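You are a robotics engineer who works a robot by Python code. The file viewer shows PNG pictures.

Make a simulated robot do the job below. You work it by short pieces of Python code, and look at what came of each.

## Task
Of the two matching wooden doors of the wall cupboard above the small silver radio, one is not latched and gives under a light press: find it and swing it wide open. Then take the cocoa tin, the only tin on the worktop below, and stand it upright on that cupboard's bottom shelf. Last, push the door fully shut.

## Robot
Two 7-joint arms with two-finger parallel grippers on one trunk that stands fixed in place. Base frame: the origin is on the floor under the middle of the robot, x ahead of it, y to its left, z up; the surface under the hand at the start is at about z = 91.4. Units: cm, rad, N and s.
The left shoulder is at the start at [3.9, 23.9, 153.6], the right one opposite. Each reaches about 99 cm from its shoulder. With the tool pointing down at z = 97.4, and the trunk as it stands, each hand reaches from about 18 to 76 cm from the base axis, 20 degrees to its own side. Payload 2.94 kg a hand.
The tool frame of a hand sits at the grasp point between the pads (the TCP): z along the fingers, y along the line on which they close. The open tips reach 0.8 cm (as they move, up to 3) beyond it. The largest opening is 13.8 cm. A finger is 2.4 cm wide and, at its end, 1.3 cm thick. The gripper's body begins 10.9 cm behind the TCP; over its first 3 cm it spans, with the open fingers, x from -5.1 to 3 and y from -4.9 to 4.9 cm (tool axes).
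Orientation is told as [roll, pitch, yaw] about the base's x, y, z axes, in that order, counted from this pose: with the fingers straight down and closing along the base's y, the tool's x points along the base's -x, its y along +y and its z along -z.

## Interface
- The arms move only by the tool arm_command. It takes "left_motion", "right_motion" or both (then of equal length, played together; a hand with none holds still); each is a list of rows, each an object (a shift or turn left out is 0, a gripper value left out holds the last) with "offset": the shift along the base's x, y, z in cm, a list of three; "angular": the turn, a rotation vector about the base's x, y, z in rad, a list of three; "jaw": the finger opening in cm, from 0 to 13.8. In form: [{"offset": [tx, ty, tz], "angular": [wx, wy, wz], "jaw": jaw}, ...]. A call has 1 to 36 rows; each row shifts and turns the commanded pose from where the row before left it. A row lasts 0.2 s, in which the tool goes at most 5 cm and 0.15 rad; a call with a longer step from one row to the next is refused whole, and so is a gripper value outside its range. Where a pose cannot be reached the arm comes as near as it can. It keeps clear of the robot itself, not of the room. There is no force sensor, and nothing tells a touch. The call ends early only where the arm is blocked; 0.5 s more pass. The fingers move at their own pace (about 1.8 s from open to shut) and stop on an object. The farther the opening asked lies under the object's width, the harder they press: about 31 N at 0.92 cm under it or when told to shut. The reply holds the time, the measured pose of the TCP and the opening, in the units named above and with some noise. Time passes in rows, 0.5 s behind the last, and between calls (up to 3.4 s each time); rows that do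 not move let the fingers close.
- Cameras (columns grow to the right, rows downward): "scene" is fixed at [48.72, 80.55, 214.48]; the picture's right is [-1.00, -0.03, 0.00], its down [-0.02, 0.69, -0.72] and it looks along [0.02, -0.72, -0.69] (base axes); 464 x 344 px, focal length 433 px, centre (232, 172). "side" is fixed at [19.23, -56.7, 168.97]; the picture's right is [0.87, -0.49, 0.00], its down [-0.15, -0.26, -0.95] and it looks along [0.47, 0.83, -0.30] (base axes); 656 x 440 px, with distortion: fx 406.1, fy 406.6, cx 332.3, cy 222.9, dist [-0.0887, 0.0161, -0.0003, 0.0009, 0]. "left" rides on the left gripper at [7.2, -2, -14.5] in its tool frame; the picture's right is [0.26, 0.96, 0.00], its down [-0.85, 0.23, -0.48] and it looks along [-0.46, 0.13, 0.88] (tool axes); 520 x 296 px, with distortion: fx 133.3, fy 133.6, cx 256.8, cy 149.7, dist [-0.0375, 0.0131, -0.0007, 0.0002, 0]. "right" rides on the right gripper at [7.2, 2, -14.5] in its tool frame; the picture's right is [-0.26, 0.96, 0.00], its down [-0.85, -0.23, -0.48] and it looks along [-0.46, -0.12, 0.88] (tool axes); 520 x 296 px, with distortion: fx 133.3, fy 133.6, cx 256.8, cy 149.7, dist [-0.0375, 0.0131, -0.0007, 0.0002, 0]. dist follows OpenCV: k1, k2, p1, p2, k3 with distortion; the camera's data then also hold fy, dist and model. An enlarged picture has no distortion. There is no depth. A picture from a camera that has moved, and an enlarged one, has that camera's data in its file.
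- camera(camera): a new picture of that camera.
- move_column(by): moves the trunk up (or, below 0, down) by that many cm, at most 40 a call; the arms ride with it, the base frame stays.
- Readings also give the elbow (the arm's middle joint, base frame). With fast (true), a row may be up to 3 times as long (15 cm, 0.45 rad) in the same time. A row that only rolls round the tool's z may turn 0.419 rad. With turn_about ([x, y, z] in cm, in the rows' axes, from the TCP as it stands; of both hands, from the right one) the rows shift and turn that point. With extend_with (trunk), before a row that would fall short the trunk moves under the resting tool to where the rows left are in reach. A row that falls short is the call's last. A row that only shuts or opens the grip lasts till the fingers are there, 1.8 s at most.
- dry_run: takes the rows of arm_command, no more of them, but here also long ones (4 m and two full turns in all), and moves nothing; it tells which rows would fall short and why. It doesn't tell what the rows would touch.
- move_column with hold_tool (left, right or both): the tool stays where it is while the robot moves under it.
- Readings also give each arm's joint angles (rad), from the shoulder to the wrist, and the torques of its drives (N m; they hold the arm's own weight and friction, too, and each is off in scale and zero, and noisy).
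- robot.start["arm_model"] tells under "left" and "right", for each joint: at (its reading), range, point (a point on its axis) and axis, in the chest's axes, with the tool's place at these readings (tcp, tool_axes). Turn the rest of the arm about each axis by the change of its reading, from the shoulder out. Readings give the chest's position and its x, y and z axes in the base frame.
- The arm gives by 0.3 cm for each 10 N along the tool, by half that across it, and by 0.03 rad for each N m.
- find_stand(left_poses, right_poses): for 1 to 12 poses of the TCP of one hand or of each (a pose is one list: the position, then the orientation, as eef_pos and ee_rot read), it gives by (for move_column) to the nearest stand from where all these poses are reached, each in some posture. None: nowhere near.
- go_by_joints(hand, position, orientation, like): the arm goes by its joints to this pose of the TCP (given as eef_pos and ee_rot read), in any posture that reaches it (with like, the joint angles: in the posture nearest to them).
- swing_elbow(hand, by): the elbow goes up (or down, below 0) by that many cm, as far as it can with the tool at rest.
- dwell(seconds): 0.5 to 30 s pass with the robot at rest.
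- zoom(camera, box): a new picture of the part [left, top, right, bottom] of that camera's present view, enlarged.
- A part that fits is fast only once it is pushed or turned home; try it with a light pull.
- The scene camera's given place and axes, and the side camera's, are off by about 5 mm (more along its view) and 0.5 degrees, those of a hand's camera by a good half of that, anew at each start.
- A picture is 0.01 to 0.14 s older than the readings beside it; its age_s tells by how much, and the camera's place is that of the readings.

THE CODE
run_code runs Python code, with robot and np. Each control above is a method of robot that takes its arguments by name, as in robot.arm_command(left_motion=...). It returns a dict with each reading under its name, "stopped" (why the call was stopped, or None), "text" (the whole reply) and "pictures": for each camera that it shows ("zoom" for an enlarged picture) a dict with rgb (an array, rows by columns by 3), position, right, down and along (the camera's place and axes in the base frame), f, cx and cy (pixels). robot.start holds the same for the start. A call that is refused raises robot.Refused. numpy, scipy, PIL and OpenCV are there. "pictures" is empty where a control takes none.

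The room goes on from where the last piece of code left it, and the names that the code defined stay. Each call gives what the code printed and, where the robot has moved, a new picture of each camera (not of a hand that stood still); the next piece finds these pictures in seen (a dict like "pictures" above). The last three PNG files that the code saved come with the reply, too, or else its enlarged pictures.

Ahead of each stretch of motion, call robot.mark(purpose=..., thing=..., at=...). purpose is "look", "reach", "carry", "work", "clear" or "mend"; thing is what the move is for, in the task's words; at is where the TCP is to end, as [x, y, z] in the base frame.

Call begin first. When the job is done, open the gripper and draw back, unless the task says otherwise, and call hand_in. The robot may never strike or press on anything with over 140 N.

Request:
begin()

```text
The code runs in /workdir/runs/start0.
time: 0.0
left_eef_pos: [43.99, 26.07, 164.42]
left_ee_rot: [0.0, 0.001, 0.0]
left_opening: 13.84
left_joint angles: [2.107, 1.307, -1.419, 1.466, -1.026, 2.011, -2.429]
left_joint torques: [24.53, 0.18, 7.89, -5.43, 0.81, 0.09, 0.1]
left_elbow: [23.13, 49.07, 173.78]
right_eef_pos: [42.05, -9.7, 164.79]
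right_ee_rot: [-0.001, 0.0, 0.001]
right_opening: 13.81
right_joint angles: [2.246, 1.03, -1.276, 1.751, 2.386, -1.84, 1.354]
right_joint torques: [16.15, 2.99, 9.15, -6.96, -0.9, 0.04, 0.05]
right_elbow: [26.24, -39.72, 179.4]
trunk travel left (down, up): [-67.5, 5.9]
chest position: [0.06, 0.01, 150.4]
chest axes: [[1.0, -0.0002, -0.0012], [0.0002, 1.0, -0.0001], [0.0012, 0.0001, 1.0]]
at 0 s; pictures: scene, right, left, side
```

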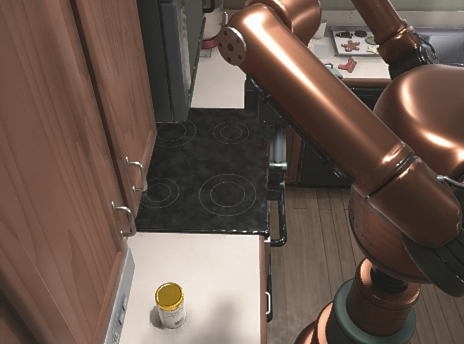

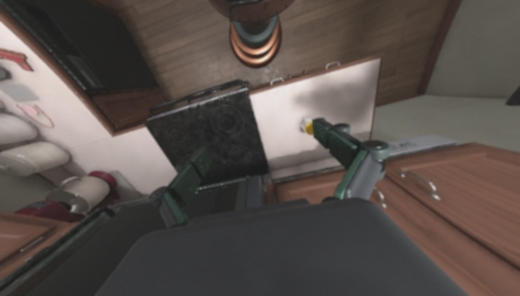

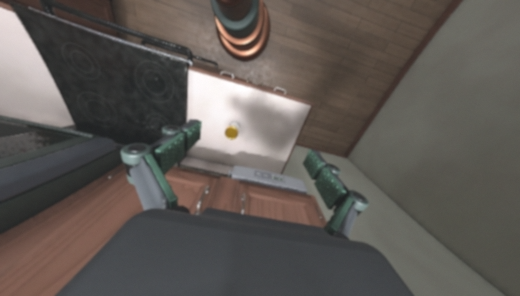

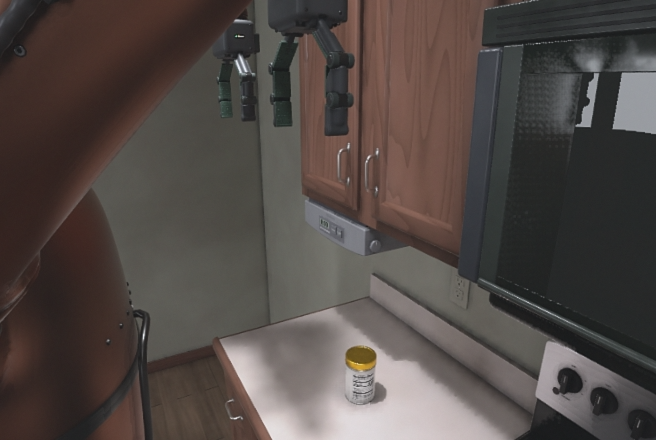

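```python
import json
print(robot.start.keys())
print(robot.start['text'])
print(json.dumps(robot.start['arm_model'],default=str))
for k,p in robot.start['pictures'].items():
    print(k,{a:(b if a!='rgb' else b.shape) for a,b in p.items()})
z1=robot.zoom(camera='side',box=[280,100,440,280])
z2=robot.zoom(camera='scene',box=[80,130,200,260])
z3=robot.zoom(camera='side',box=[310,325,410,425])
```

```text
dict_keys(['stopped', 'text', 'time', 'left_eef_pos', 'left_ee_rot', 'left_opening', 'left_joint angles', 'left_joint torques', 'left_elbow', 'right_eef_pos', 'right_ee_rot', 'right_opening', 'right_joint angles', 'right_joint torques', 'right_elbow', 'trunk travel left (down, up)', 'chest position', 'chest axes', 'pictures', 'arm_model'])
time: 0.0
left_eef_pos: [43.99, 26.07, 164.42]
left_ee_rot: [0.0, 0.001, 0.0]
left_opening: 13.84
left_joint angles: [2.107, 1.307, -1.419, 1.466, -1.026, 2.011, -2.429]
left_joint torques: [24.53, 0.18, 7.89, -5.43, 0.81, 0.09, 0.1]
left_elbow: [23.13, 49.07, 173.78]
right_eef_pos: [42.05, -9.7, 164.79]
right_ee_rot: [-0.001, 0.0, 0.001]
right_opening: 13.81
right_joint angles: [2.246, 1.03, -1.276, 1.751, 2.386, -1.84, 1.354]
right_joint torques: [16.15, 2.99, 9.15, -6.96, -0.9, 0.04, 0.05]
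right_elbow: [26.24, -39.72, 179.4]
trunk travel left (down, up): [-67.5, 5.9]
chest position: [0.06, 0.01, 150.4]
chest axes: [[1.0, -0.0002, -0.0012], [0.0002, 1.0, -0.0001], [0.0012, 0.0001, 1.0]]
{"left": {"at": [2.10679, 1.3069, -1.41878, 1.46677, -1.0259, 2.00992, -2.42967], "range": [[-1.15192, 2.96706], [-0.40143, 2.56563], [-2.56563, 2.56563], [0.03491, 2.51327], [-2.86234, 2.86234], [-2.00713, 2.00713], [-3.00197, 3.00197]], "point": [[1.96, 17.48, 0.01], [3.84, 23.89, 3.17], [9.0, 32.06, 8.9], [23.07, 48.98, 23.48], [31.88, 44.96, 29.69], [43.71, 26.13, 39.72], [43.72, 26.12, 34.22]], "axis": [[0.0001, -0.9553, -0.2956], [-0.5108, -0.2542, 0.8212], [-0.4594, -0.7267, -0.5107], [0.615, 0.1546, -0.7732], [-0.6851, 0.5903, -0.4268], [0.6527, 0.7576, 0.0002], [-0.0016, 0.0011, 1.0]], "slides": [false, false, false, false, false, false, false], "tcp": [43.75, 26.1, 14.02], "tool_axes": [[-1.0, -0.0009, -0.0016], [-0.0009, 1.0, -0.0011], [0.0016, -0.0011, -1.0]]}, "right": {"at": [2.24694, 1.03044, -1.27549, 1.75109, 2.38499, -1.8401, 1.3549], "range": [[-1.15192, 2.96706], [-0.40143, 2.56563], [-2.56563, 2.56563], [0.03491, 2.51327], [-2.86234, 2.86234], [-2.00713, 2.00713], [-3.00197, 3.00197]], "point": [[1.96, -17.51, 0.01], [3.66, -23.86, 3.4], [10.19, -29.47, 10.62], [26.41, -39.82, 28.69], [30.69, -30.48, 33.86], [41.93, -9.75, 40.13], [41.94, -9.75, 34.63]], "axis": [[-0.0001, -0.9554, 0.2954], [0.626, -0.2304, -0.745], [0.5809, -0.4997, 0.6426], [-0.7503, -0.0225, 0.6607], [0.2064, 0.9415, 0.2665], [0.9767, -0.2145, 0.0012], [0.0012, 0.0002, -1.0]], "slides": [false, false, false, false, false, false, false], "tcp": [41.97, -9.75, 14.43], "tool_axes": [[-1.0, 0.0003, -0.0012], [0.0003, 1.0, 0.0002], [0.0012, 0.0002, -1.0]]}}
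scene {'position': array([ 48.72,  80.55, 214.48]), 'right': array([-0.9995, -0.0319,  0.    ]), 'down': array([-0.0222,  0.6945, -0.7191]), 'along': array([ 0.0229, -0.7188, -0.6949]), 'f': 433.4, 'cx': 232.0, 'cy': 172.0, 'age_s': 0.035, 'rgb': (344, 464, 3)}
right {'position': array([ 34.81,  -7.82, 179.32]), 'right': array([ 2.616e-01,  9.651e-01, -2.000e-04]), 'down': array([ 0.849 , -0.23  ,  0.4757]), 'along': array([ 0.4591, -0.1246, -0.8796]), 'f': 133.3, 'cx': 256.8, 'cy': 149.7, 'fy': 133.6, 'dist': array([-0.0375,  0.0131, -0.0007,  0.0002,  0.    ]), 'model': 'radial', 'age_s': 0.025, 'rgb': (296, 520, 3)}
left {'position': array([ 36.65,  24.13, 179.03]), 'right': array([-2.616e-01,  9.652e-01, -3.000e-04]), 'down': array([0.8487, 0.2301, 0.4763]), 'along': array([ 0.4598,  0.1243, -0.8793]), 'f': 133.3, 'cx': 256.8, 'cy': 149.7, 'fy': 133.6, 'dist': array([-0.0375,  0.0131, -0.0007,  0.0002,  0.    ]), 'model': 'radial', 'age_s': 0.046, 'rgb': (296, 520, 3)}
side {'position': array([ 19.23, -56.7 , 168.97]), 'right': array([ 0.871 , -0.4913,  0.    ]), 'down': array([-0.1486, -0.2634, -0.9532]), 'along': array([ 0.4683,  0.8302, -0.3025]), 'f': 406.1, 'cx': 332.3, 'cy': 222.9, 'fy': 406.6, 'dist': array([-0.0887,  0.0161, -0.0003,  0.0009,  0.    ]), 'model': 'radial', 'age_s': 0.037, 'rgb': (440, 656, 3)}
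at 0 s; pictures: 002_zoom.png, 003_zoom.png, 004_zoom.png
```

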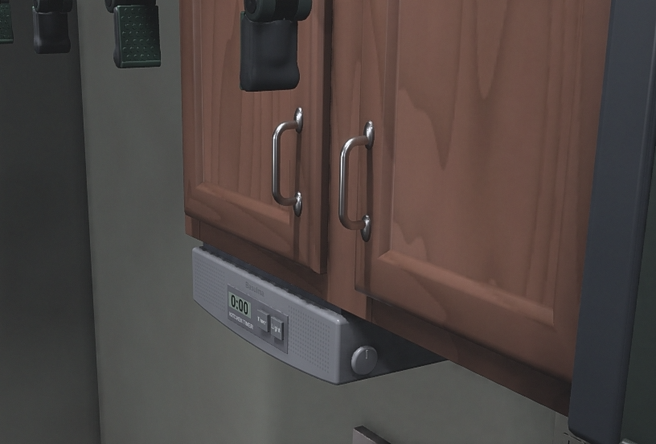

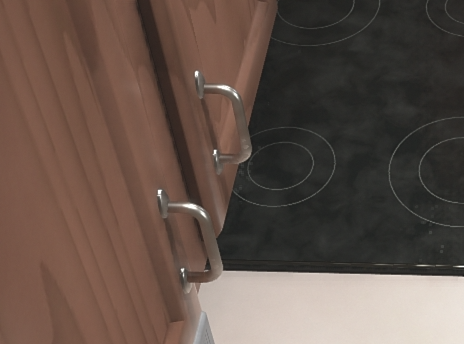

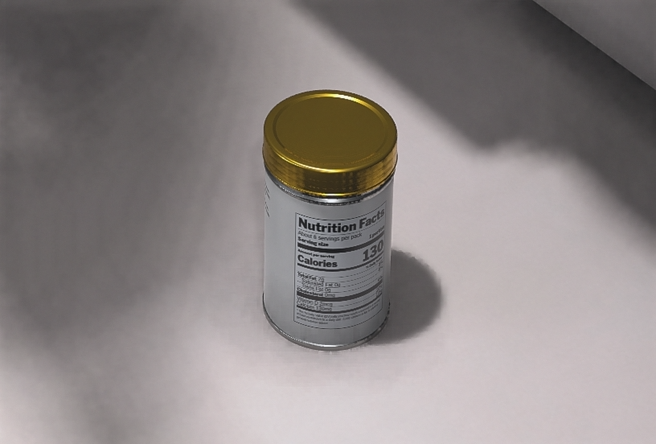

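```python
import cv2
from PIL import Image
from scipy.spatial.transform import Rotation as R
def pic(r):
    p=r['pictures']; return list(p.values())[0]
def ray(p,u,v):
    fx=p['f']; fy=p.get('fy',fx)
    if 'dist' in p and p['dist'] is not None:
        K=np.array([[fx,0,p['cx']],[0,fy,p['cy']],[0,0,1]],float)
        x,y=cv2.undistortPointsIter(np.array([[[u,v]]],float),K,np.array(p['dist'],float),None,None,(3,100,1e-9))[0,0]
    else:
        x,y=(u-p['cx'])/fx,(v-p['cy'])/fy
    d=x*np.array(p['right'])+y*np.array(p['down'])+np.array(p['along'])
    return np.array(p['position'],float),d/np.linalg.norm(d)
def proj(p,X):
    X=np.atleast_2d(np.array(X,float))-p['position']
    c=np.stack([X@p['right'],X@p['down'],X@p['along']],1)
    x=c[:,0]/c[:,2];y=c[:,1]/c[:,2]
    if 'dist' in p:
        k1,k2,p1,p2,k3=p['dist'];r2=x*x+y*y
        s=1+k1*r2+k2*r2**2+k3*r2**3
        x,y=x*s+2*p1*x*y+p2*(r2+2*x*x),y*s+p1*(r2+2*y*y)+2*p2*x*y
    return np.stack([p['f']*x+p['cx'],p.get('fy',p['f'])*y+p['cy']],1)
def tri(*obs):
    A=np.zeros((3,3));b=np.zeros(3);rs=[]
    for p,u,v in obs:
        o,d=ray(p,u,v);M=np.eye(3)-np.outer(d,d);A+=M;b+=M@o;rs.append((o,M))
    X=np.linalg.solve(A,b)
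    return X.round(2),[round(float(np.linalg.norm(M@(X-o))),2) for o,M in rs]
def onp(p,u,v,ax,val):
    o,d=ray(p,u,v);return (o+d*(val-o[ax])/d[ax]).round(2)
Z1,Z2,Z3=pic(z1),pic(z2),pic(z3)
print({a:(b if a!='rgb' else b.shape) for a,b in Z1.items()})
print('Ltop',tri((Z1,299,120),(Z2,162,203)))
print('Lbot',tri((Z1,298,204),(Z2,185,280)))
print('Rtop',tri((Z1,370,134),(Z2,199,84)))
print('Rbot',tri((Z1,366,228),(Z2,216,161)))
z4=robot.zoom(camera='scene',box=[130,270,210,340]);Z4=pic(z4)
z5=robot.zoom(camera='side',box=[320,130,400,220]);Z5=pic(z5)
z6=robot.zoom(camera='scene',box=[100,145,170,245]);Z6=pic(z6)
```

```text
{'position': array([ 19.23, -56.7 , 168.97]), 'right': array([ 0.871 , -0.4913,  0.    ]), 'down': array([-0.1486, -0.2634, -0.9532]), 'along': array([ 0.4683,  0.8302, -0.3025]), 'f': 990.8, 'cx': 259.2, 'cy': 303.5, 'age_s': 0.037, 'rgb': (444, 656, 3)}
Ltop (array([ 71.98,  29.39, 156.1 ]), [0.46, 0.46])
Lbot (array([ 71.95,  29.35, 147.53]), [0.45, 0.45])
Rtop (array([ 72.01,  17.26, 156.07]), [0.56, 0.56])
Rbot (array([ 72.01,  17.26, 147.44]), [0.43, 0.43])
at 0 s; pictures: 005_zoom.png, 006_zoom.png, 007_zoom.png
```

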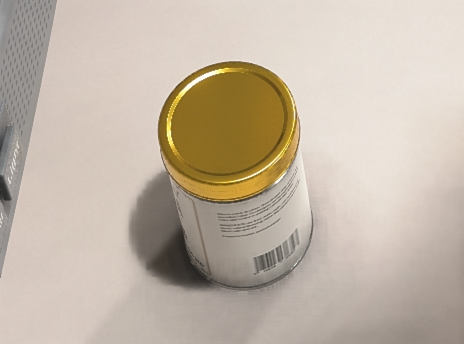

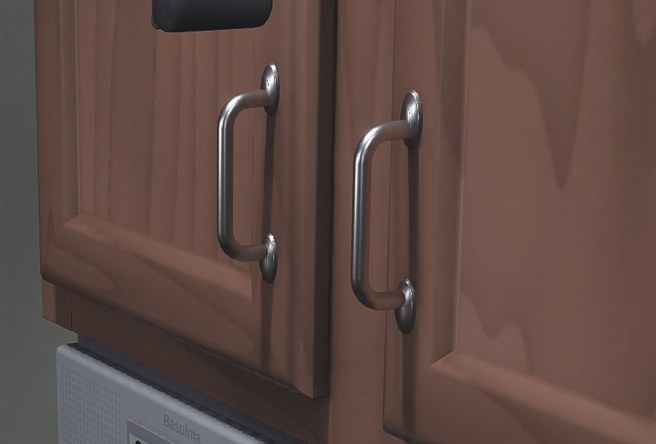

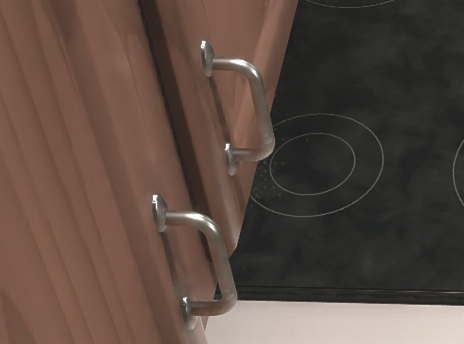

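```python
print('Ltop',tri((Z5,271,88),(Z6,159,213)))
print('Lbot',tri((Z5,269,258),(Z6,188,313)))
print('Rtop',tri((Z5,412,119),(Z6,207,58)))
print('Rbot',tri((Z5,406,306),(Z6,230,160)))
print('Lbar',tri((Z5,226,118),(Z6,211,229)),tri((Z5,226,240),(Z6,229,296)))
print('Rbar',tri((Z5,361,150),(Z6,255,75)),tri((Z5,359,285),(Z6,268,145)))
print('tin top',tri((Z3,330,130),(Z4,228,121)))
print('tin bottom',onp(Z3,327,349,2,91.4),onp(Z4,250,290,2,91.4))
for n,(u,v) in dict(Lll=(41,277),Llr=(314,399),Rll=(385,430)).items(): print(n,onp(Z5,u,v,0,72))
for n,(u,v) in dict(Lll=(185,212),Llr=(320,275),Rll=(357,289),Rlr=(570,388)).items(): print(n,onp(Z1,u,v,0,72))
for n,(u,v) in dict(fl=(187,235),flr=(567,415),radio1=(193,249),radio2=(340,383)).items(): print(n,onp(Z1,u,v,0,74))
z7=robot.zoom(camera='left',box=[120,130,380,260]);Z7=pic(z7)
z8=robot.zoom(camera='right',box=[260,100,520,260]);Z8=pic(z8)
z9=robot.zoom(camera='side',box=[230,0,530,200]);Z9=pic(z9)
```

```text
Ltop (array([ 71.96,  29.42, 156.13]), [0.49, 0.49])
Lbot (array([ 71.96,  29.38, 147.52]), [0.45, 0.45])
Rtop (array([ 71.95,  17.28, 156.02]), [0.52, 0.52])
Rbot (array([ 71.98,  17.33, 147.39]), [0.51, 0.51])
Lbar (array([ 69.4 ,  29.42, 154.86]), [0.43, 0.43]) (array([ 69.38,  29.2 , 148.81]), [0.34, 0.34])
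Rbar (array([ 69.3 ,  17.41, 154.83]), [0.51, 0.51]) (array([ 69.37,  17.32, 148.73]), [0.44, 0.44])
tin top (array([ 68.87,  17.14, 104.85]), [0.46, 0.46])
tin bottom [67.8  14.56 91.4 ] [67.97 20.92 91.4 ]
Lll [ 72.    56.29 141.6 ]
Llr [ 72.    24.26 141.48]
Rll [ 72.    18.02 141.49]
Lll [ 72.    56.15 141.82]
Llr [ 72.    24.32 141.37]
Rll [ 72.    17.8  141.61]
Rlr [ 72.    -9.38 141.18]
fl [ 74.    59.97 137.75]
flr [ 74.    -7.56 137.89]
radio1 [ 74.    58.2  136.23]
radio2 [ 74.    23.16 129.61]
at 0 s; pictures: 008_zoom.png, 009_zoom.png, 010_zoom.png
```

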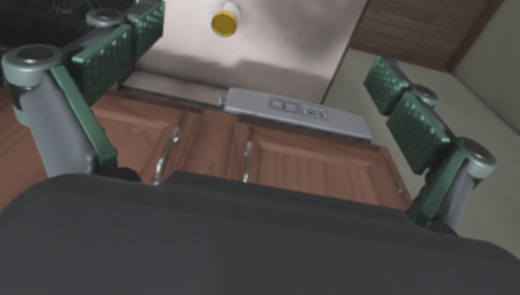

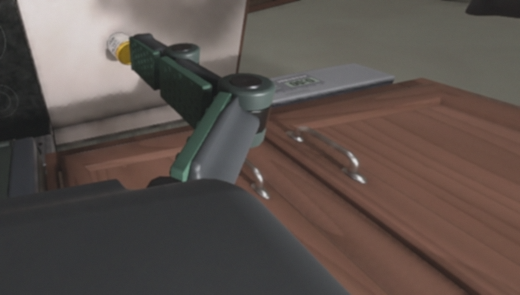

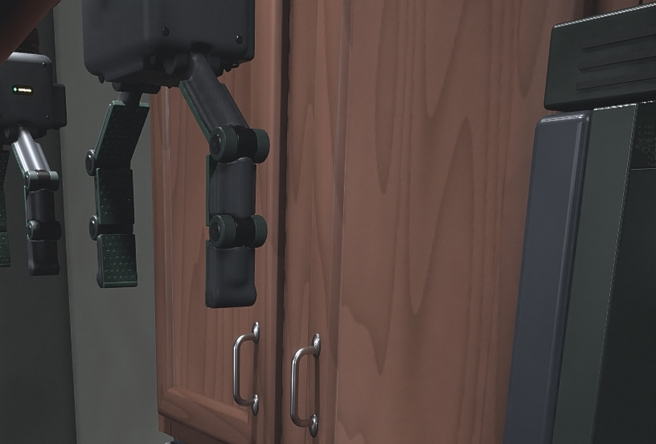

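```python
from scipy.optimize import least_squares
AM=robot.start['arm_model']
R0=np.diag([-1.,1,-1])
def rot2R(e): return R.from_euler('xyz',e).as_matrix()@R0
def R2rot(M): return R.from_matrix(M@R0.T).as_euler('xyz')
def fk(h,q,chest=None,axes=None,full=False):
    m=AM[h];T=np.eye(4);pts=[];axs=[]
    for i in range(7):
        a=np.array(m['axis'][i]);a/=np.linalg.norm(a);p=np.array(m['point'][i])
        pts.append(T[:3,:3]@p+T[:3,3]);axs.append(T[:3,:3]@a)
        Ri=R.from_rotvec(a*(q[i]-m['at'][i])).as_matrix();Ti=np.eye(4);Ti[:3,:3]=Ri;Ti[:3,3]=p-Ri@p
        T=T@Ti
    c=np.array(state['chest position'] if chest is None else chest);A=np.array(state['chest axes'] if axes is None else axes).T
    P=A@(T[:3,:3]@np.array(m['tcp'])+T[:3,3])+c;M=A@T[:3,:3]@np.array(m['tool_axes']).T
    if full: return P,M,np.array(pts)@A.T+c,np.array(axs)@A.T
    return P,M
state=robot.start
def ik(h,P,M,q0,w=0.02,**k):
    lo,hi=np.array(AM[h]['range']).T
    q0=np.clip(q0,lo+1e-3,hi-1e-3)
    def f(q):
        p,m=fk(h,q,**k);return np.r_[p-P,30*R.from_matrix(m@M.T).as_rotvec(),w*(q-q0)]
    s=least_squares(f,q0,bounds=(lo,hi));return s.x,np.linalg.norm(s.fun[:6])
def toolR(yaw,pitchdown=0,camup=True):
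    y,p=np.radians([yaw,pitchdown])
    z=np.array([np.cos(y)*np.cos(p),np.sin(y)*np.cos(p),-np.sin(p)])
    yy=np.array([-np.sin(y),np.cos(y),0])*(-1 if camup else 1)
    return np.stack([np.cross(yy,z),yy,z],1)
for h in ['left','right']:
    q0=np.array(state[h+'_joint angles'])
    for camup in [False,True]:
        rs=[]
        rng=np.random.default_rng(0)
        for t in range(12):
            qq=q0+rng.normal(size=7)*(0 if t==0 else 1.2)
            q,e=ik(h,np.array([66,29.4 if h=='left' else 17.3,151.8]),toolR(0 if h=='left' else 15,0,camup),qq)
            if e<0.1: rs.append((np.abs(q-q0).max().round(2),q.round(2),fk(h,q,full=True)[2][3].round(0)))
        rs.sort(key=lambda r:r[0]);print(h,camup)
        for r in rs[:5]:print('  ',r)
S=robot.start['pictures']
for n,(u,v) in dict(frontleft=(216,339),backleft=(369,297),front2=(270,438)).items(): print(n,onp(S['side'],u,v,2,91.4))
for n,(u,v) in dict(base1=(150,372),base2=(212,356)).items(): print(n,onp(S['side'],u,v,2,0))
for n,(u,v) in dict(c1=(263,236),c2=(260,340)).items(): print(n,onp(S['scene'],u,v,2,91.4))
for n,(u,v) in dict(c1=(348,158),c2=(460,0),c3=(300,146)).items(): print(n,onp(S['left'],u,v,2,0))
za=robot.zoom(camera='scene',box=[100,0,260,160]);ZA=pic(za)
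zb=robot.zoom(camera='side',box=[420,180,580,340]);ZB=pic(zb)
zc=robot.zoom(camera='scene',box=[0,170,230,344]);ZC=pic(zc)
```

```text
left False
   (np.float64(1.79), array([ 0.5 ,  0.63,  0.15,  2.18, -2.82,  1.12, -2.77]), array([ 23.,  45., 126.]))
   (np.float64(1.84), array([ 0.65,  1.18, -0.26,  2.2 , -2.86,  1.06, -2.1 ]), array([ 21.,  57., 142.]))
   (np.float64(1.84), array([ 0.65,  1.18, -0.26,  2.2 , -2.86,  1.06, -2.1 ]), array([ 21.,  57., 142.]))
   (np.float64(1.84), array([ 0.65,  1.18, -0.26,  2.2 , -2.86,  1.06, -2.1 ]), array([ 21.,  57., 142.]))
   (np.float64(1.84), array([ 0.65,  1.18, -0.26,  2.2 , -2.86,  1.06, -2.1 ]), array([ 21.,  57., 142.]))
left True
   (np.float64(2.15), array([ 0.7 , -0.25,  0.74,  2.2 , -2.86,  1.25, -0.65]), array([ 27.,  15., 123.]))
   (np.float64(2.72), array([ 0.49,  0.55,  0.2 ,  2.18, -2.82,  1.13,  0.29]), array([ 23.,  43., 125.]))
   (np.float64(3.06), array([ 1.33,  1.49, -1.55,  2.23, -0.26, -1.05, -1.15]), array([ 20.,  58., 158.]))
   (np.float64(3.07), array([ 0.69,  1.23, -0.73,  2.23, -0.15, -1.06, -1.66]), array([ 21.,  57., 143.]))
   (np.float64(3.07), array([ 1.68,  1.5 , -1.97,  2.22, -0.3 , -1.06, -0.97]), array([ 21.,  56., 163.]))
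right False
   (np.float64(2.02), array([ 2.4 ,  0.23, -2.35,  1.84,  0.37, -1.17,  2.76]), array([ 30., -11., 177.]))
   (np.float64(2.06), array([ 2.29,  0.3 , -2.24,  1.83,  0.32, -1.23,  2.62]), array([ 33., -15., 175.]))
   (np.float64(2.09), array([ 2.23,  0.34, -2.17,  1.83,  0.3 , -1.26,  2.54]), array([ 35., -16., 174.]))
   (np.float64(2.16), array([ 2.07,  0.4 , -2.01,  1.82,  0.22, -1.33,  2.35]), array([ 38., -20., 170.]))
   (np.float64(2.26), array([ 1.88,  0.43, -1.81,  1.8 ,  0.13, -1.38,  2.14]), array([ 40., -23., 164.]))
right True
   (np.float64(1.96), array([ 2.6 ,  0.04, -2.57,  1.84,  0.42, -1.02, -0.07]), array([ 24.,  -4., 179.]))
   (np.float64(2.01), array([ 2.42,  0.22, -2.37,  1.84,  0.37, -1.16, -0.36]), array([ 30., -11., 178.]))
   (np.float64(2.13), array([ 2.13,  0.38, -2.06,  1.82,  0.25, -1.31, -0.73]), array([ 37., -19., 171.]))
   (np.float64(2.21), array([ 2.02,  0.41, -1.95,  1.82,  0.2 , -1.34, -0.85]), array([ 38., -21., 168.]))
   (np.float64(2.39), array([ 1.85,  0.43, -1.78,  1.8 ,  0.11, -1.39, -1.04]), array([ 40., -23., 163.]))
frontleft [42.25 63.46 91.4 ]
backleft [103.83  63.27  91.4 ]
front2 [42.83 15.53 91.4 ]
base1 [ 21.36 187.42   0.  ]
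base2 [ 61.68 185.92   0.  ]
c1 [ 40.75 -14.48  91.4 ]
c2 [42.36 23.46 91.4 ]
c1 [106.62 194.7    0.  ]
c2 [-72.63 191.42   0.  ]
c3 [107.09 110.75   0.  ]
at 0 s; pictures: 011_zoom.png, 012_zoom.png, 013_zoom.png
```

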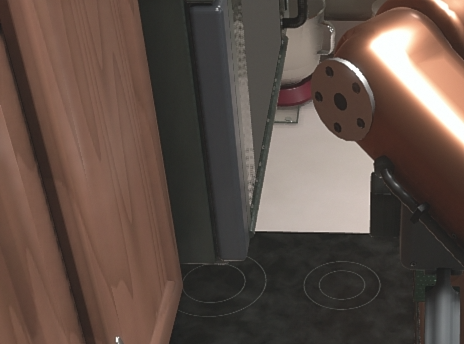

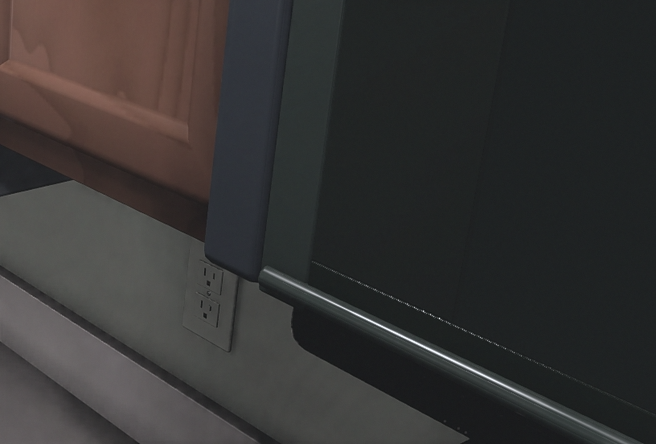

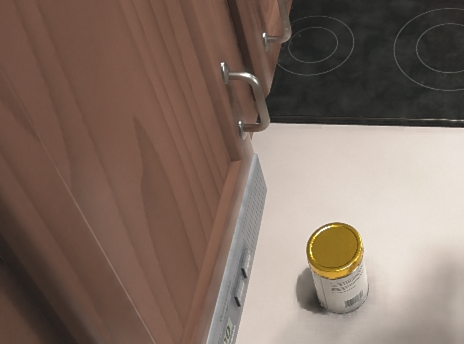

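```python
zd=robot.zoom(camera='scene',box=[0,240,130,344]);ZD=pic(zd)
ze=robot.zoom(camera='side',box=[285,150,365,230]);ZE=pic(ze)
zf=robot.zoom(camera='left',box=[230,160,350,240]);ZF=pic(zf)
def enh(p,name,g=0.6):
    a=p['rgb'].astype(float);a=(a/np.percentile(a,99.5)).clip(0,1)**g
    Image.fromarray((a*255).astype('uint8')).resize((a.shape[1]*2,a.shape[0]*2),Image.LANCZOS).save(name)
enh(ZD,'a.png');enh(ZE,'b.png');enh(ZF,'c.png',0.9)
```

```text
at 0 s; pictures: a.png, b.png, c.png
```

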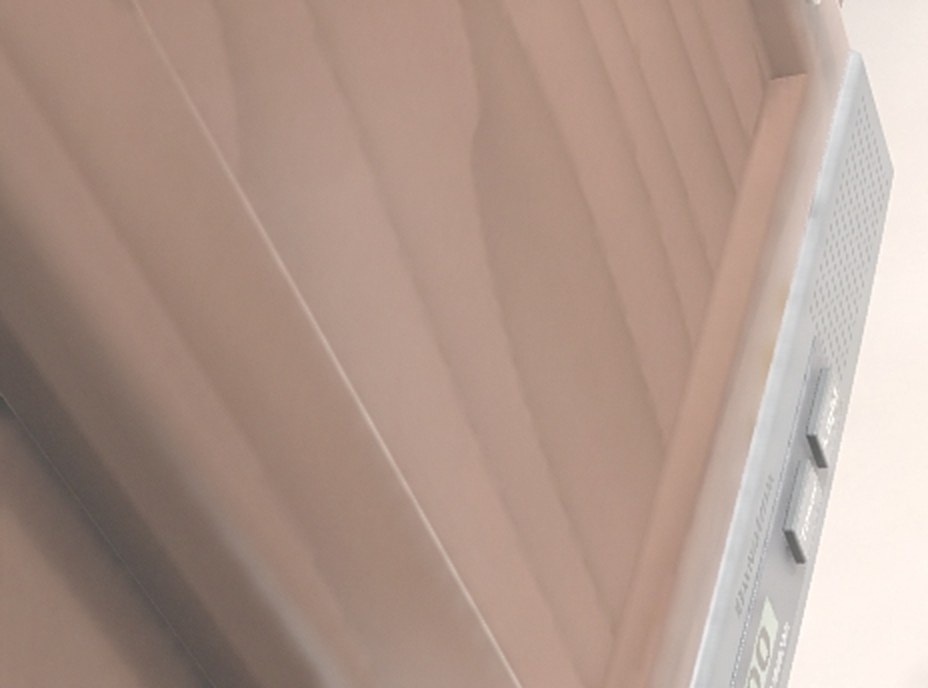

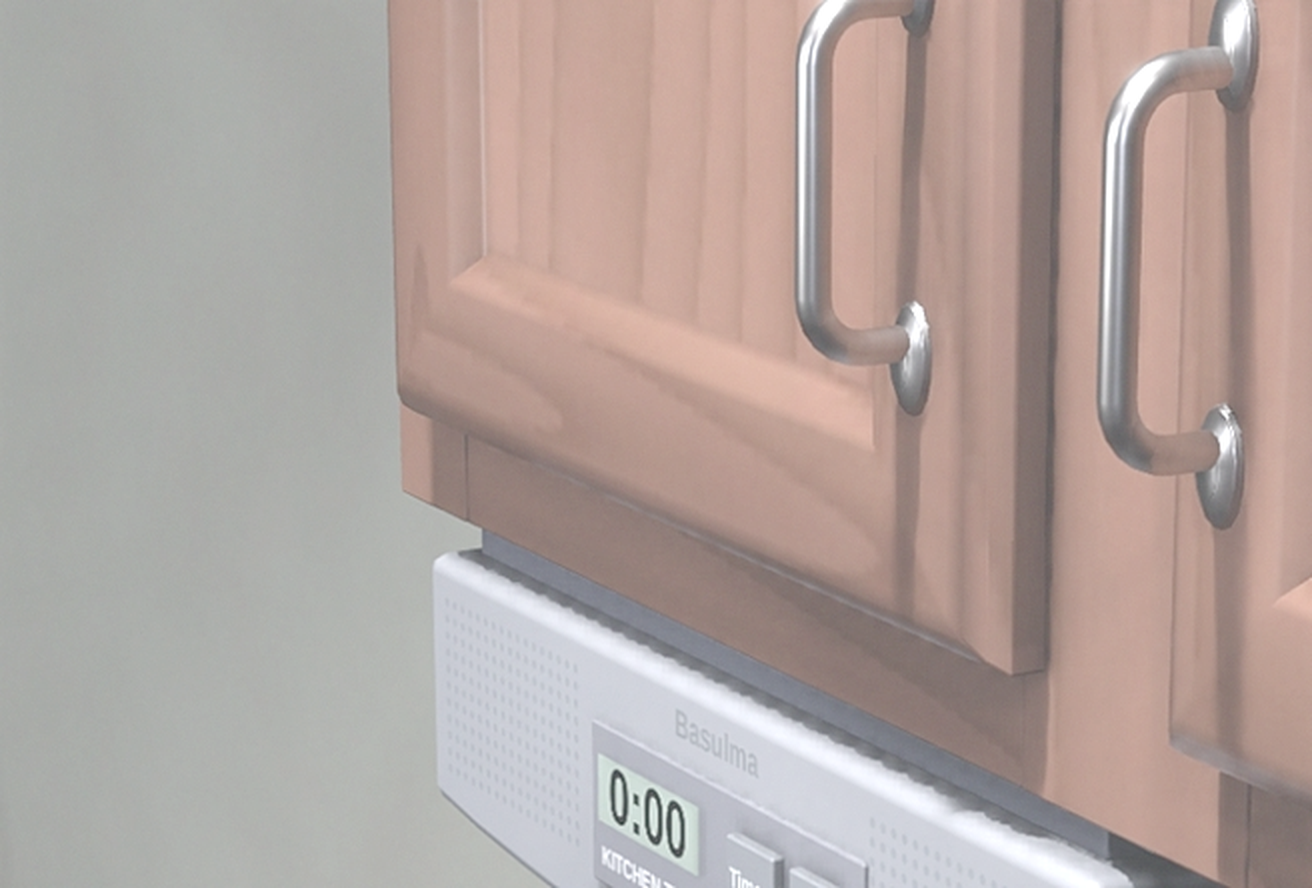

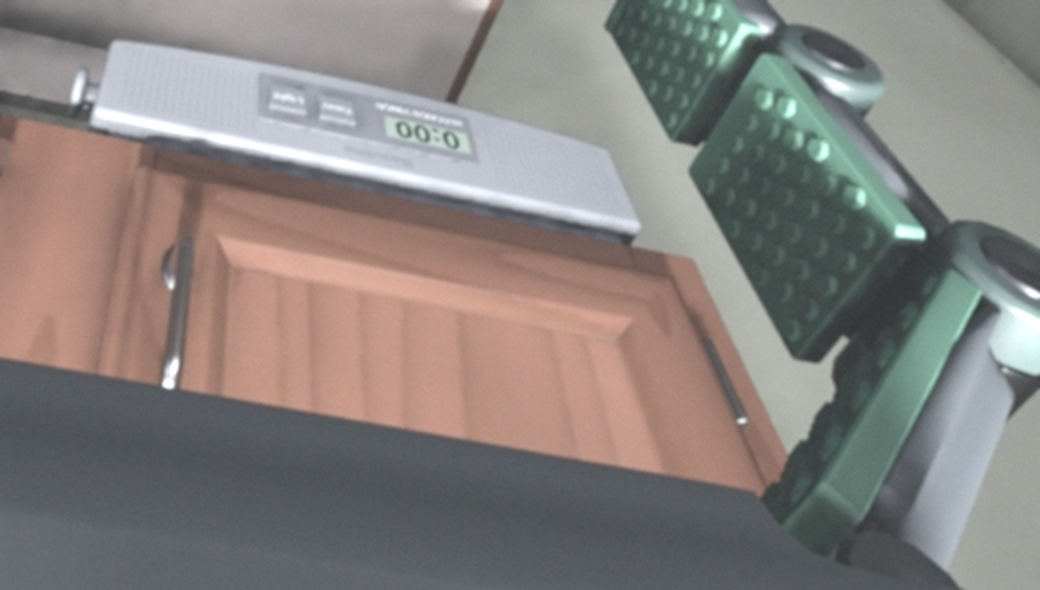

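```python
for x in [72.5,73.5,74.5]: print(x,'knuckle',onp(ZF,371,210,0,x),onp(ZF,350,165,0,x),'Lll',onp(ZE,199,199,0,x),'Llr',onp(ZE,506,337,0,x),onp(ZE,523,334,0,x),'Rll',onp(ZE,585,372,0,x), 'frame',onp(ZE,201,246,0,x),onp(ZE,234,260,0,x),onp(ZE,513,392,0,x),onp(ZE,625,420,0,x),'scene edge',onp(ZD,0,197,0,x),onp(ZD,105,343,0,x))
print('panel corner R outer',tri((ZE,436,224),(ZD,403,37),(ZF,109,117)),tri((ZE,436,224),(ZD,403,37)),tri((ZE,436,224),(ZF,109,117)))
print('panel corner L outer',tri((ZE,225,141),(ZF,317,159)))
print('frame corner',tri((ZE,201,246),(ZF,348,130)))
print('bar',tri((Z5,226,118),(Z6,211,229),(ZF,86,183)))
Z=151.8
q0=np.array(state['left_joint angles'])
def track(h,poses,q,w=0.02,show=True):
    out=[]
    for P,M in poses:
        q,e=ik(h,np.array(P,float),M,q,w=w);pts=fk(h,q,full=True)[2];out.append(q)
        if show:print(np.round(P,1),q.round(2),'err %.2f'%e,'elb',pts[3].round(0),'wr',pts[5].round(0))
    return out
H=np.array([73.5,58.8,Z]);B=np.array([69.35,29.35,Z])
def Rz(d): return R.from_euler('z',d,degrees=True).as_matrix()
qa,_=ik('left',np.array([60,29.4,Z]),toolR(0),np.array([0.69,1.23,-0.73,2.23,-0.15,-1.06,-1.66]))
print(qa)
for k in [1,0.6]:
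    print(k)
    track('left',[(H+Rz(-a)@(B-H)-1.5*toolR(-a*k)[:,2],toolR(-a*k)) for a in range(0,101,10)],qa)
for s in np.linspace(0,1,11):
    P,M,pts,_=fk('left',q0+(qa-q0)*s,full=True);print(s.round(1),P.round(0),M[:,2].round(2),pts[3].round(0),pts[5].round(0))
```

```text
72.5 knuckle [ 72.5   57.38 149.54] [ 72.5   57.35 144.39] Lll [ 72.5  57.4 141.4] Llr [ 72.5   25.12 141.23] [ 72.5   23.74 141.71] Rll [ 72.5   18.89 141.22] frame [ 72.5   57.27 138.68] [ 72.5   52.99 138.78] [ 72.5   24.46 138.81] [ 72.5   15.89 139.91] scene edge [ 72.5   59.11 175.39] [ 72.5   59.12 165.53]
73.5 knuckle [ 73.5   58.31 148.72] [ 73.5   58.28 143.42] Lll [ 73.5   59.54 140.88] Llr [ 73.5   26.66 140.71] [ 73.5   25.25 141.2 ] Rll [ 73.5   20.31 140.7 ] frame [ 73.5   59.41 138.11] [ 73.5   55.05 138.21] [ 73.5   25.98 138.25] [ 73.5   17.25 139.36] scene edge [ 73.5   58.2  173.74] [ 73.5   58.22 163.47]
74.5 knuckle [ 74.5   59.24 147.9 ] [ 74.5   59.2  142.46] Lll [ 74.5   61.68 140.36] Llr [ 74.5   28.19 140.19] [ 74.5   26.76 140.69] Rll [ 74.5   21.73 140.18] frame [ 74.5   61.55 137.54] [ 74.5   57.1  137.64] [ 74.5   27.5  137.68] [ 74.5   18.62 138.82] scene edge [ 74.5  57.3 172.1] [ 74.5   57.32 161.41]
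panel corner R outer (array([ 71.98,  30.98, 144.94]), [0.46, 0.42, 0.23]) (array([ 72.04,  31.21, 145.05]), [0.41, 0.41]) (array([ 71.91,  30.7 , 145.2 ]), [0.27, 0.27])
panel corner L outer (array([ 71.75,  52.69, 145.47]), [0.22, 0.22])
frame corner (array([ 73.94,  60.62, 137.73]), [0.13, 0.13])
bar (array([ 69.32,  29.07, 154.69]), [0.52, 0.45, 0.29])
[ 0.58700768  1.32575316 -0.68094015  2.40826979 -0.17404213 -1.13836018
 -1.61749224]
1
[ 67.8  29.4 151.8] [ 0.72  1.2  -0.74  2.17 -0.15 -1.03 -1.68] err 0.00 elb [ 22.  57. 143.] wr [ 42.  29. 152.]
[ 62.8  30.8 151.8] [ 0.47  1.4  -0.55  2.26 -0.16 -0.73 -1.57] err 0.00 elb [ 14.  60. 146.] wr [ 38.  35. 152.]
[ 58.1  33.1 151.8] [ 0.03  1.45 -0.12  2.27 -0.14 -0.36 -1.59] err 0.00 elb [  6.  62. 145.] wr [ 34.  42. 152.]
[ 53.9  36.1 151.8] [-0.32  1.43  0.22  2.19 -0.1   0.04 -1.62] err 0.00 elb [ -1.  62. 146.] wr [ 32.  49. 152.]
[ 50.2  39.9 151.8] [-0.49  1.41  0.4   2.03 -0.1   0.45 -1.61] err 0.00 elb [ -4.  62. 146.] wr [ 31.  56. 152.]
[ 47.3  44.2 151.8] [-0.53  1.42  0.44  1.82 -0.07  0.83 -1.63] err 0.00 elb [ -4.  62. 147.] wr [ 31.  64. 152.]
[ 45.2  49.  151.8] [-0.44  1.49  0.33  1.56 -0.01  1.21 -1.67] err 0.00 elb [ -2.  62. 149.] wr [ 32.  71. 152.]
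[ 43.9  54.  151.8] [-0.1   1.53  0.01  1.23 -0.01  1.6  -1.67] err 0.00 elb [  4.  62. 149.] wr [ 35.  78. 152.]
[ 43.5  59.3 151.8] [ 0.52  1.57 -0.79  0.82  0.14  2.01 -1.78] err 0.45 elb [ 12.  61. 151.] wr [ 39.  84. 152.]
[ 44.1  64.4 151.8] [ 0.48  1.57 -0.74  0.83  0.14  2.01 -1.78] err 7.82 elb [ 11.  61. 151.] wr [ 38.  84. 152.]
[ 45.5  69.5 151.8] [ 0.5   1.57 -0.76  0.82  0.14  2.01 -1.77] err 15.21 elb [ 11.  61. 151.] wr [ 38.  84. 152.]
0.6
[ 67.8  29.4 151.8] [ 0.72  1.2  -0.74  2.17 -0.15 -1.03 -1.68] err 0.00 elb [ 22.  57. 143.] wr [ 42.  29. 152.]
[ 62.8  30.7 151.8] [ 0.53  1.38 -0.61  2.29 -0.16 -0.87 -1.59] err 0.00 elb [ 15.  60. 145.] wr [ 37.  33. 152.]
[ 58.1  32.9 151.8] [ 0.13  1.47 -0.25  2.34 -0.18 -0.62 -1.54] err 0.00 elb [  7.  62. 146.] wr [ 33.  38. 152.]
[ 53.8  35.8 151.8] [-0.29  1.42  0.17  2.35 -0.11 -0.34 -1.63] err 0.00 elb [ -0.  62. 145.] wr [ 29.  44. 152.]
[ 50.   39.5 151.8] [-0.59  1.36  0.46  2.28 -0.08 -0.02 -1.66] err 0.00 elb [ -6.  61. 146.] wr [ 27.  50. 152.]
[ 47.   43.8 151.8] [-0.76  1.32  0.62  2.15 -0.07  0.31 -1.65] err 0.00 elb [-10.  61. 147.] wr [ 25.  57. 152.]
[ 44.7  48.6 151.8] [-0.82  1.32  0.68  1.96 -0.05  0.62 -1.66] err 0.00 elb [-11.  60. 147.] wr [ 24.  64. 152.]
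[ 43.3  53.6 151.8] [-0.8   1.37  0.66  1.73 -0.01  0.92 -1.68] err 0.00 elb [-10.  61. 149.] wr [ 24.  71. 152.]
[ 42.8  58.9 151.8] [-0.71  1.48  0.53  1.45  0.07  1.22 -1.72] err 0.00 elb [ -6.  62. 150.] wr [ 26.  78. 152.]
[ 43.2  64.2 151.8] [-0.34  1.57  0.12  1.08  0.12  1.54 -1.74] err 0.00 elb [  1.  62. 151.] wr [ 28.  85. 152.]
[ 44.5  69.3 151.8] [ 0.69  1.57 -1.28  0.49  0.48  2.01 -1.82] err 0.07 elb [ 13.  61. 151.] wr [ 32.  91. 152.]
0.0 [ 44.  26. 164.] [-0. -0. -1.] [ 23.  49. 174.] [ 44.  26. 190.]
0.1 [ 47.  19. 160.] [ 0.06 -0.26 -0.96] [ 25.  50. 171.] [ 45.  26. 185.]
0.2 [ 49.  12. 158.] [ 0.1  -0.51 -0.85] [ 26.  51. 168.] [ 46.  26. 180.]
0.3 [ 50.   7. 158.] [ 0.14 -0.73 -0.67] [ 26.  52. 164.] [ 46.  26. 175.]
0.4 [ 51.   3. 160.] [ 0.2  -0.87 -0.44] [ 26.  53. 161.] [ 46.  26. 171.]
0.5 [ 53.   2. 162.] [ 0.32 -0.93 -0.2 ] [ 26.  54. 158.] [ 45.  26. 167.]
0.6 [ 56.   4. 163.] [ 0.47 -0.88  0.01] [ 25.  55. 155.] [ 43.  27. 163.]
0.7 [ 58.   8. 163.] [ 0.65 -0.74  0.14] [ 24.  57. 152.] [ 42.  27. 160.]
0.8 [ 61.  14. 161.] [ 0.83 -0.53  0.18] [ 22.  57. 149.] [ 39.  28. 157.]
0.9 [ 61.  22. 157.] [ 0.95 -0.28  0.13] [ 20.  58. 146.] [ 37.  29. 154.]
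1.0 [ 60.  29. 152.] [1. 0. 0.] [ 17.  59. 144.] [ 34.  29. 152.]
at 0 s; pictures: none, as the robot has not moved
```

```python
from scipy.spatial.transform import Slerp
def cur(h,st=None):
    st=st or state
    return np.array(st[h+'_eef_pos']),rot2R(st[h+'_ee_rot'])
def mkrows(P0,M0,poses):
    rows=[]
    for t in poses:
        P,M=np.array(t[0],float),t[1]
        r={'offset':(P-P0).tolist(),'angular':R.from_matrix(M@M0.T).as_rotvec().tolist()}
        if len(t)>2 and t[2] is not None:r['jaw']=float(t[2])
        rows.append(r);P0,M0=P,M
    return rows
def lin(P0,M0,P1,M1,n,jaw=None,ease=False):
    s=np.arange(1,n+1)/n
    if ease: s=0.5*s+0.5*(0.5-0.5*np.cos(np.pi*s))
    sl=Slerp([0,1],R.from_matrix([M0,M1]))
    return [(np.array(P0)+(np.array(P1,float)-P0)*t,sl(min(t,1)).as_matrix(),jaw) for t in s]
P0,M0=cur('left')
for camup in [False,True]:
    M1=toolR(0,0,camup)
    print('angle',np.linalg.norm(R.from_matrix(M1@M0.T).as_rotvec()))
    ps=lin(P0,M0,[62,29.3,Z],M1,24 if camup else 12)
    r=robot.dry_run(left_motion=mkrows(P0,M0,ps));print(r['text']);print(r.keys())
    track('left',[p[:2] for p in ps],q0)
```

```text
angle 1.5717963267948964
left hand would fall short: row 12 (row 12: joint 5 at its end (1 is at the shoulder); short by 0.7 cm and 0.052 rad; another posture of the arm reaches the last pose; with extend_with the robot looks for a place from which the rows are in reach)
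dict_keys(['stopped', 'text', 'left hand would fall short', 'pictures'])
[ 45.5  26.3 163.4] [ 2.1   1.35 -1.4   1.54 -1.1   1.91 -2.43] err 0.00 elb [ 22.  50. 173.] wr [ 42.  26. 189.]
[ 47.   26.6 162.3] [ 2.09  1.4  -1.39  1.63 -1.18  1.8  -2.42] err 0.00 elb [ 21.  51. 173.] wr [ 40.  27. 187.]
[ 48.5  26.9 161.3] [ 2.07  1.45 -1.38  1.73 -1.26  1.68 -2.39] err 0.00 elb [ 19.  53. 172.] wr [ 39.  27. 185.]
[ 50.   27.1 160.2] [ 2.05  1.51 -1.37  1.82 -1.35  1.56 -2.36] err 0.00 elb [ 18.  54. 171.] wr [ 37.  27. 182.]
[ 51.5  27.4 159.2] [ 2.02  1.55 -1.36  1.91 -1.45  1.44 -2.31] err 0.00 elb [ 17.  55. 170.] wr [ 36.  27. 180.]
[ 53.   27.7 158.1] [ 1.99  1.6  -1.37  2.   -1.58  1.32 -2.25] err 0.00 elb [ 16.  56. 169.] wr [ 35.  28. 176.]
[ 54.5  28.  157.1] [ 1.95  1.63 -1.38  2.09 -1.73  1.21 -2.16] err 0.00 elb [ 15.  57. 169.] wr [ 34.  28. 173.]
[ 56.   28.2 156. ] [ 1.9   1.65 -1.38  2.17 -1.91  1.11 -2.04] err 0.00 elb [ 14.  57. 168.] wr [ 34.  28. 169.]
[ 57.5  28.5 155. ] [ 1.84  1.66 -1.39  2.24 -2.14  1.05 -1.89] err 0.00 elb [ 14.  57. 167.] wr [ 34.  28. 165.]
[ 59.   28.8 153.9] [ 1.76  1.65 -1.39  2.31 -2.4   1.03 -1.71] err 0.00 elb [ 15.  58. 166.] wr [ 34.  29. 161.]
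[ 60.5  29.  152.9] [ 1.67  1.62 -1.4   2.36 -2.69  1.06 -1.54] err 0.00 elb [ 17.  58. 165.] wr [ 35.  29. 156.]
[ 62.   29.3 151.8] [ 0.68  1.34 -0.34  2.33 -2.86  1.11 -1.91] err 0.00 elb [ 18.  59. 147.] wr [ 36.  29. 152.]
angle 3.1415926535897927
left hand would fall short: row 17, 18, 19, 20, 21, 22, 23, 24 (row 17: the arm can't take that pose from this posture; short by 0.7 cm and 0.105 rad; another posture of the arm reaches the last pose; with extend_with the robot looks for a place from which the rows are in reach)
dict_keys(['stopped', 'text', 'left hand would fall short', 'pictures'])
[ 44.7  26.2 163.9] [ 2.08  1.34 -1.42  1.45 -0.98  1.95 -2.37] err 0.00 elb [ 23.  50. 173.] wr [ 45.  29. 189.]
[ 45.5  26.3 163.4] [ 2.04  1.38 -1.42  1.46 -0.94  1.88 -2.3 ] err 0.00 elb [ 22.  51. 172.] wr [ 45.  31. 189.]
[ 46.2  26.5 162.8] [ 2.01  1.42 -1.42  1.47 -0.9   1.8  -2.24] err 0.00 elb [ 21.  52. 171.] wr [ 45.  33. 188.]
[ 47.   26.6 162.3] [ 1.97  1.47 -1.42  1.49 -0.85  1.72 -2.18] err 0.00 elb [ 20.  54. 170.] wr [ 45.  36. 186.]
[ 47.7  26.7 161.8] [ 1.93  1.51 -1.42  1.52 -0.81  1.63 -2.13] err 0.00 elb [ 19.  55. 169.] wr [ 45.  38. 185.]
[ 48.5  26.9 161.3] [ 1.89  1.56 -1.43  1.55 -0.77  1.53 -2.08] err 0.00 elb [ 18.  56. 168.] wr [ 45.  40. 183.]
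[ 49.2  27.  160.7] [ 1.85  1.61 -1.43  1.59 -0.73  1.43 -2.03] err 0.00 elb [ 16.  57. 167.] wr [ 44.  41. 181.]
[ 50.   27.1 160.2] [ 1.81  1.66 -1.44  1.64 -0.68  1.31 -1.98] err 0.00 elb [ 15.  58. 166.] wr [ 44.  43. 179.]
[ 50.7  27.3 159.7] [ 1.77  1.71 -1.45  1.69 -0.64  1.19 -1.94] err 0.00 elb [ 13.  58. 166.] wr [ 43.  44. 177.]
[ 51.5  27.4 159.2] [ 1.73  1.75 -1.47  1.74 -0.59  1.07 -1.91] err 0.00 elb [ 12.  59. 165.] wr [ 42.  45. 175.]
[ 52.2  27.6 158.6] [ 1.69  1.8  -1.49  1.8  -0.55  0.94 -1.88] err 0.00 elb [ 10.  59. 165.] wr [ 41.  46. 173.]
[ 53.   27.7 158.1] [ 1.66  1.84 -1.51  1.87 -0.5   0.8  -1.86] err 0.00 elb [  9.  60. 164.] wr [ 40.  46. 171.]
[ 53.7  27.8 157.6] [ 1.62  1.87 -1.53  1.93 -0.44  0.65 -1.84] err 0.00 elb [  7.  60. 164.] wr [ 39.  46. 169.]
[ 54.5  28.  157.1] [ 1.59  1.9  -1.56  2.   -0.36  0.5  -1.85] err 0.00 elb [  6.  60. 164.] wr [ 38.  46. 167.]
[ 55.2  28.1 156.5] [ 1.56  1.91 -1.59  2.08 -0.25  0.34 -1.9 ] err 0.00 elb [  6.  60. 163.] wr [ 37.  45. 164.]
[ 56.   28.2 156. ] [ 1.55  1.93 -1.63  2.19  0.03  0.15 -2.11] err 0.00 elb [  5.  60. 163.] wr [ 37.  44. 162.]
[ 56.7  28.4 155.5] [ 2.46  1.95 -2.57  2.28  0.35 -0.02 -2.4 ] err 1.16 elb [  5.  60. 163.] wr [ 36.  43. 162.]
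[ 57.5  28.5 155. ] [ 2.62  1.83 -2.57  2.1  -2.18  0.02  0.4 ] err 0.59 elb [  7.  59. 167.] wr [ 36.  41. 158.]
[ 58.2  28.6 154.4] [ 2.36  1.85 -2.22  2.24 -2.79  0.24  1.12] err 0.00 elb [  7.  59. 166.] wr [ 35.  40. 157.]
[ 59.   28.8 153.9] [ 1.68  1.83 -1.51  2.31 -2.86  0.43  1.29] err 0.00 elb [  9.  60. 164.] wr [ 35.  38. 156.]
[ 59.7  28.9 153.4] [ 1.24  1.77 -1.04  2.34 -2.86  0.6   1.36] err 0.00 elb [ 11.  60. 162.] wr [ 35.  36. 154.]
[ 60.5  29.  152.9] [ 1.03  1.69 -0.81  2.35 -2.86  0.77  1.39] err 0.00 elb [ 13.  60. 159.] wr [ 35.  34. 153.]
[ 61.2  29.2 152.3] [ 0.89  1.57 -0.63  2.35 -2.86  0.94  1.38] err 0.00 elb [ 15.  60. 156.] wr [ 36.  32. 152.]
[ 62.   29.3 151.8] [ 0.68  1.34 -0.34  2.33 -2.86  1.11  1.23] err 0.00 elb [ 18.  59. 147.] wr [ 36.  29. 152.]
at 0 s; pictures: scene, side
```

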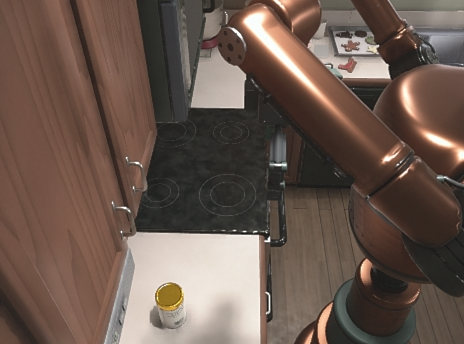

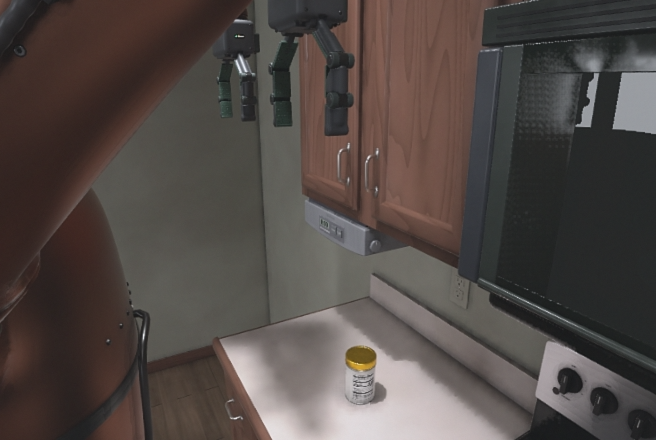

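```python
M1=toolR(0,0,True);P1=np.array([62,29.3,Z])
ps=lin(P0,M0,P1,M1,22,jaw=2.2)[:11]
print(robot.dry_run(left_motion=mkrows(P0,M0,ps))['text'])
qm=track('left',[p[:2] for p in ps],q0,show=False)[-1]
qb,e=ik('left',P1,M1,np.array([1.1,1.5,-1.3,2.3,-0.25,-1.1,-1.3]));print(qm.round(2),qb.round(2),e)
for s in np.linspace(0,1,11):
    P,M,pts,_=fk('left',qm+(qb-qm)*s,full=True);print(s.round(1),P.round(0),M[:,2].round(2),pts[3].round(0),pts[5].round(0))
print(R2rot(M1), R2rot(toolR(0,0.01)))
print(np.abs(rot2R([np.pi,-np.pi/2,0])-M1).max(),np.abs(rot2R([0,-np.pi/2,np.pi])-M1).max(),np.abs(rot2R([np.pi,np.pi/2,0])-M1).max(),np.abs(rot2R([0,np.pi/2,np.pi])-M1).max())
```

```text
every row is in reach
[ 1.66  1.84 -1.51  1.87 -0.5   0.8  -1.86] [ 1.09  1.53 -1.29  2.35 -0.25 -1.11 -1.25] 1.336146399032961e-06
0.0 [ 53.  28. 158.] [ 0.5  -0.71 -0.5 ] [  9.  60. 164.] [ 40.  46. 171.]
0.1 [ 55.  26. 158.] [ 0.57 -0.7  -0.42] [ 10.  60. 164.] [ 41.  44. 169.]
0.2 [ 58.  24. 158.] [ 0.65 -0.69 -0.34] [ 11.  60. 163.] [ 41.  42. 167.]
0.3 [ 60.  23. 158.] [ 0.71 -0.65 -0.26] [ 12.  59. 163.] [ 41.  40. 165.]
0.4 [ 61.  23. 158.] [ 0.78 -0.6  -0.18] [ 13.  59. 162.] [ 41.  38. 163.]
0.5 [ 62.  23. 157.] [ 0.84 -0.54 -0.12] [ 14.  59. 161.] [ 41.  36. 161.]
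0.6 [ 63.  23. 157.] [ 0.89 -0.45 -0.06] [ 15.  59. 160.] [ 40.  35. 159.]
0.7 [ 63.  24. 156.] [ 0.93 -0.36 -0.03] [ 16.  59. 159.] [ 39.  33. 157.]
0.8 [ 63.  26. 155.] [ 0.97 -0.25 -0.  ] [ 17.  59. 158.] [ 39.  32. 155.]
0.9 [ 63.  27. 153.] [ 0.99 -0.13  0.01] [ 17.  59. 157.] [ 38.  31. 153.]
1.0 [ 62.  29. 152.] [1. 0. 0.] [ 18.  59. 155.] [ 36.  29. 152.]
solution.py:74: UserWarning: Gimbal lock detected. Setting third angle to zero since it is not possible to uniquely determine all angles.
[3.14159265 1.57079633 0.        ] [0.         1.57062179 3.14159265]
2.0 2.0 2.220446049250313e-16 2.220446049250313e-16
at 0 s; pictures: scene, side
```

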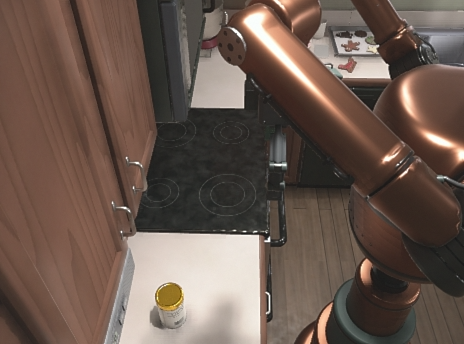

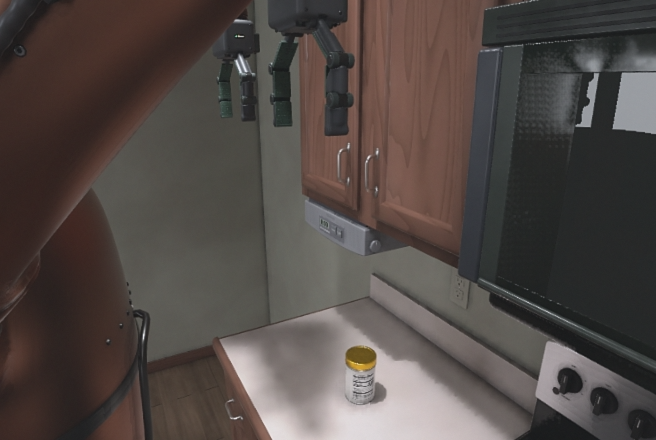

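```python
def upd(r):
    global state
    state={**state,**{k:v for k,v in r.items() if k!='pictures'}}
    return r
def rep(r,h='left'):
    print('t',r['time'],'stopped',r['stopped'],'pos',r[h+'_eef_pos'],'rot',r[h+'_ee_rot'],'open',r[h+'_opening'],'\n q',r[h+'_joint angles'],'tau',r[h+'_joint torques'],'elb',r[h+'_elbow'],'chest',r['chest position'])
robot.mark(purpose='reach',thing='left cupboard door',at=[61.5,29.3,Z])
r=upd(robot.arm_command(left_motion=mkrows(P0,M0,ps)));rep(r)
qm=np.array(r['left_joint angles']);P1=np.array([61.5,29.3,Z])
qb,e=ik('left',P1,M1,np.array([1.1,1.5,-1.3,2.3,-0.25,-1.1,-1.3]))
path=np.array([fk('left',qm+(qb-qm)*s)[0] for s in np.linspace(0,1,21)]);print(path.min(0),path.max(0))
if r['stopped'] is None and path[:,0].max()<64.3 and path[:,1].min()>15:
    r=upd(robot.go_by_joints(hand='left',position=P1.tolist(),orientation=[0,np.pi/2,np.pi],like=qb.tolist()));rep(r);print(r['text'])
```

```text
t 3.2 stopped None pos [52.85, 27.93, 158.11] rot [-0.953, 0.526, 0.959] open 2.18 
 q [1.641, 1.84, -1.492, 1.871, -0.499, 0.799, -1.848] tau [17.27, 3.01, 9.34, -4.22, 1.35, -0.49, 0.11] elb [8.43, 59.56, 164.12] chest [0.05, 0.05, 150.44]
[ 52.8253875   22.5995107  151.80000005] [ 63.12973676  29.2999995  158.1305448 ]
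t 6.4 stopped None pos [61.43, 29.28, 151.87] rot [-2.56, 1.567, 0.579] open 2.18 
 q [1.169, 1.55, -1.4, 2.368, -0.271, -1.115, -1.206] tau [20.47, 13.14, 8.13, 1.29, -1.17, -0.42, 0.15] elb [17.67, 58.83, 156.97] chest [-0.05, 0.12, 150.65]
time: 6.4
left_eef_pos: [61.43, 29.28, 151.87]
left_ee_rot: [-2.56, 1.567, 0.579]
left_opening: 2.18
left_joint angles: [1.169, 1.55, -1.4, 2.368, -0.271, -1.115, -1.206]
left_joint torques: [20.47, 13.14, 8.13, 1.29, -1.17, -0.42, 0.15]
left_elbow: [17.67, 58.83, 156.97]
right_eef_pos: [42.11, -9.63, 164.73]
right_ee_rot: [-0.001, 0.0, 0.001]
right_opening: 13.81
right_joint angles: [2.244, 1.031, -1.276, 1.754, 2.384, -1.836, 1.356]
right_joint torques: [16.14, 2.71, 9.75, -6.98, -0.91, 0.08, 0.02]
right_elbow: [26.58, -39.82, 179.3]
trunk travel left (down, up): [-67.5, 5.9]
chest position: [-0.05, 0.12, 150.65]
chest axes: [[1.0, 0.0, -0.0012], [0.0, 1.0, -0.0001], [0.0012, 0.0001, 1.0]]
at 6 s; pictures: scene, left, side
```

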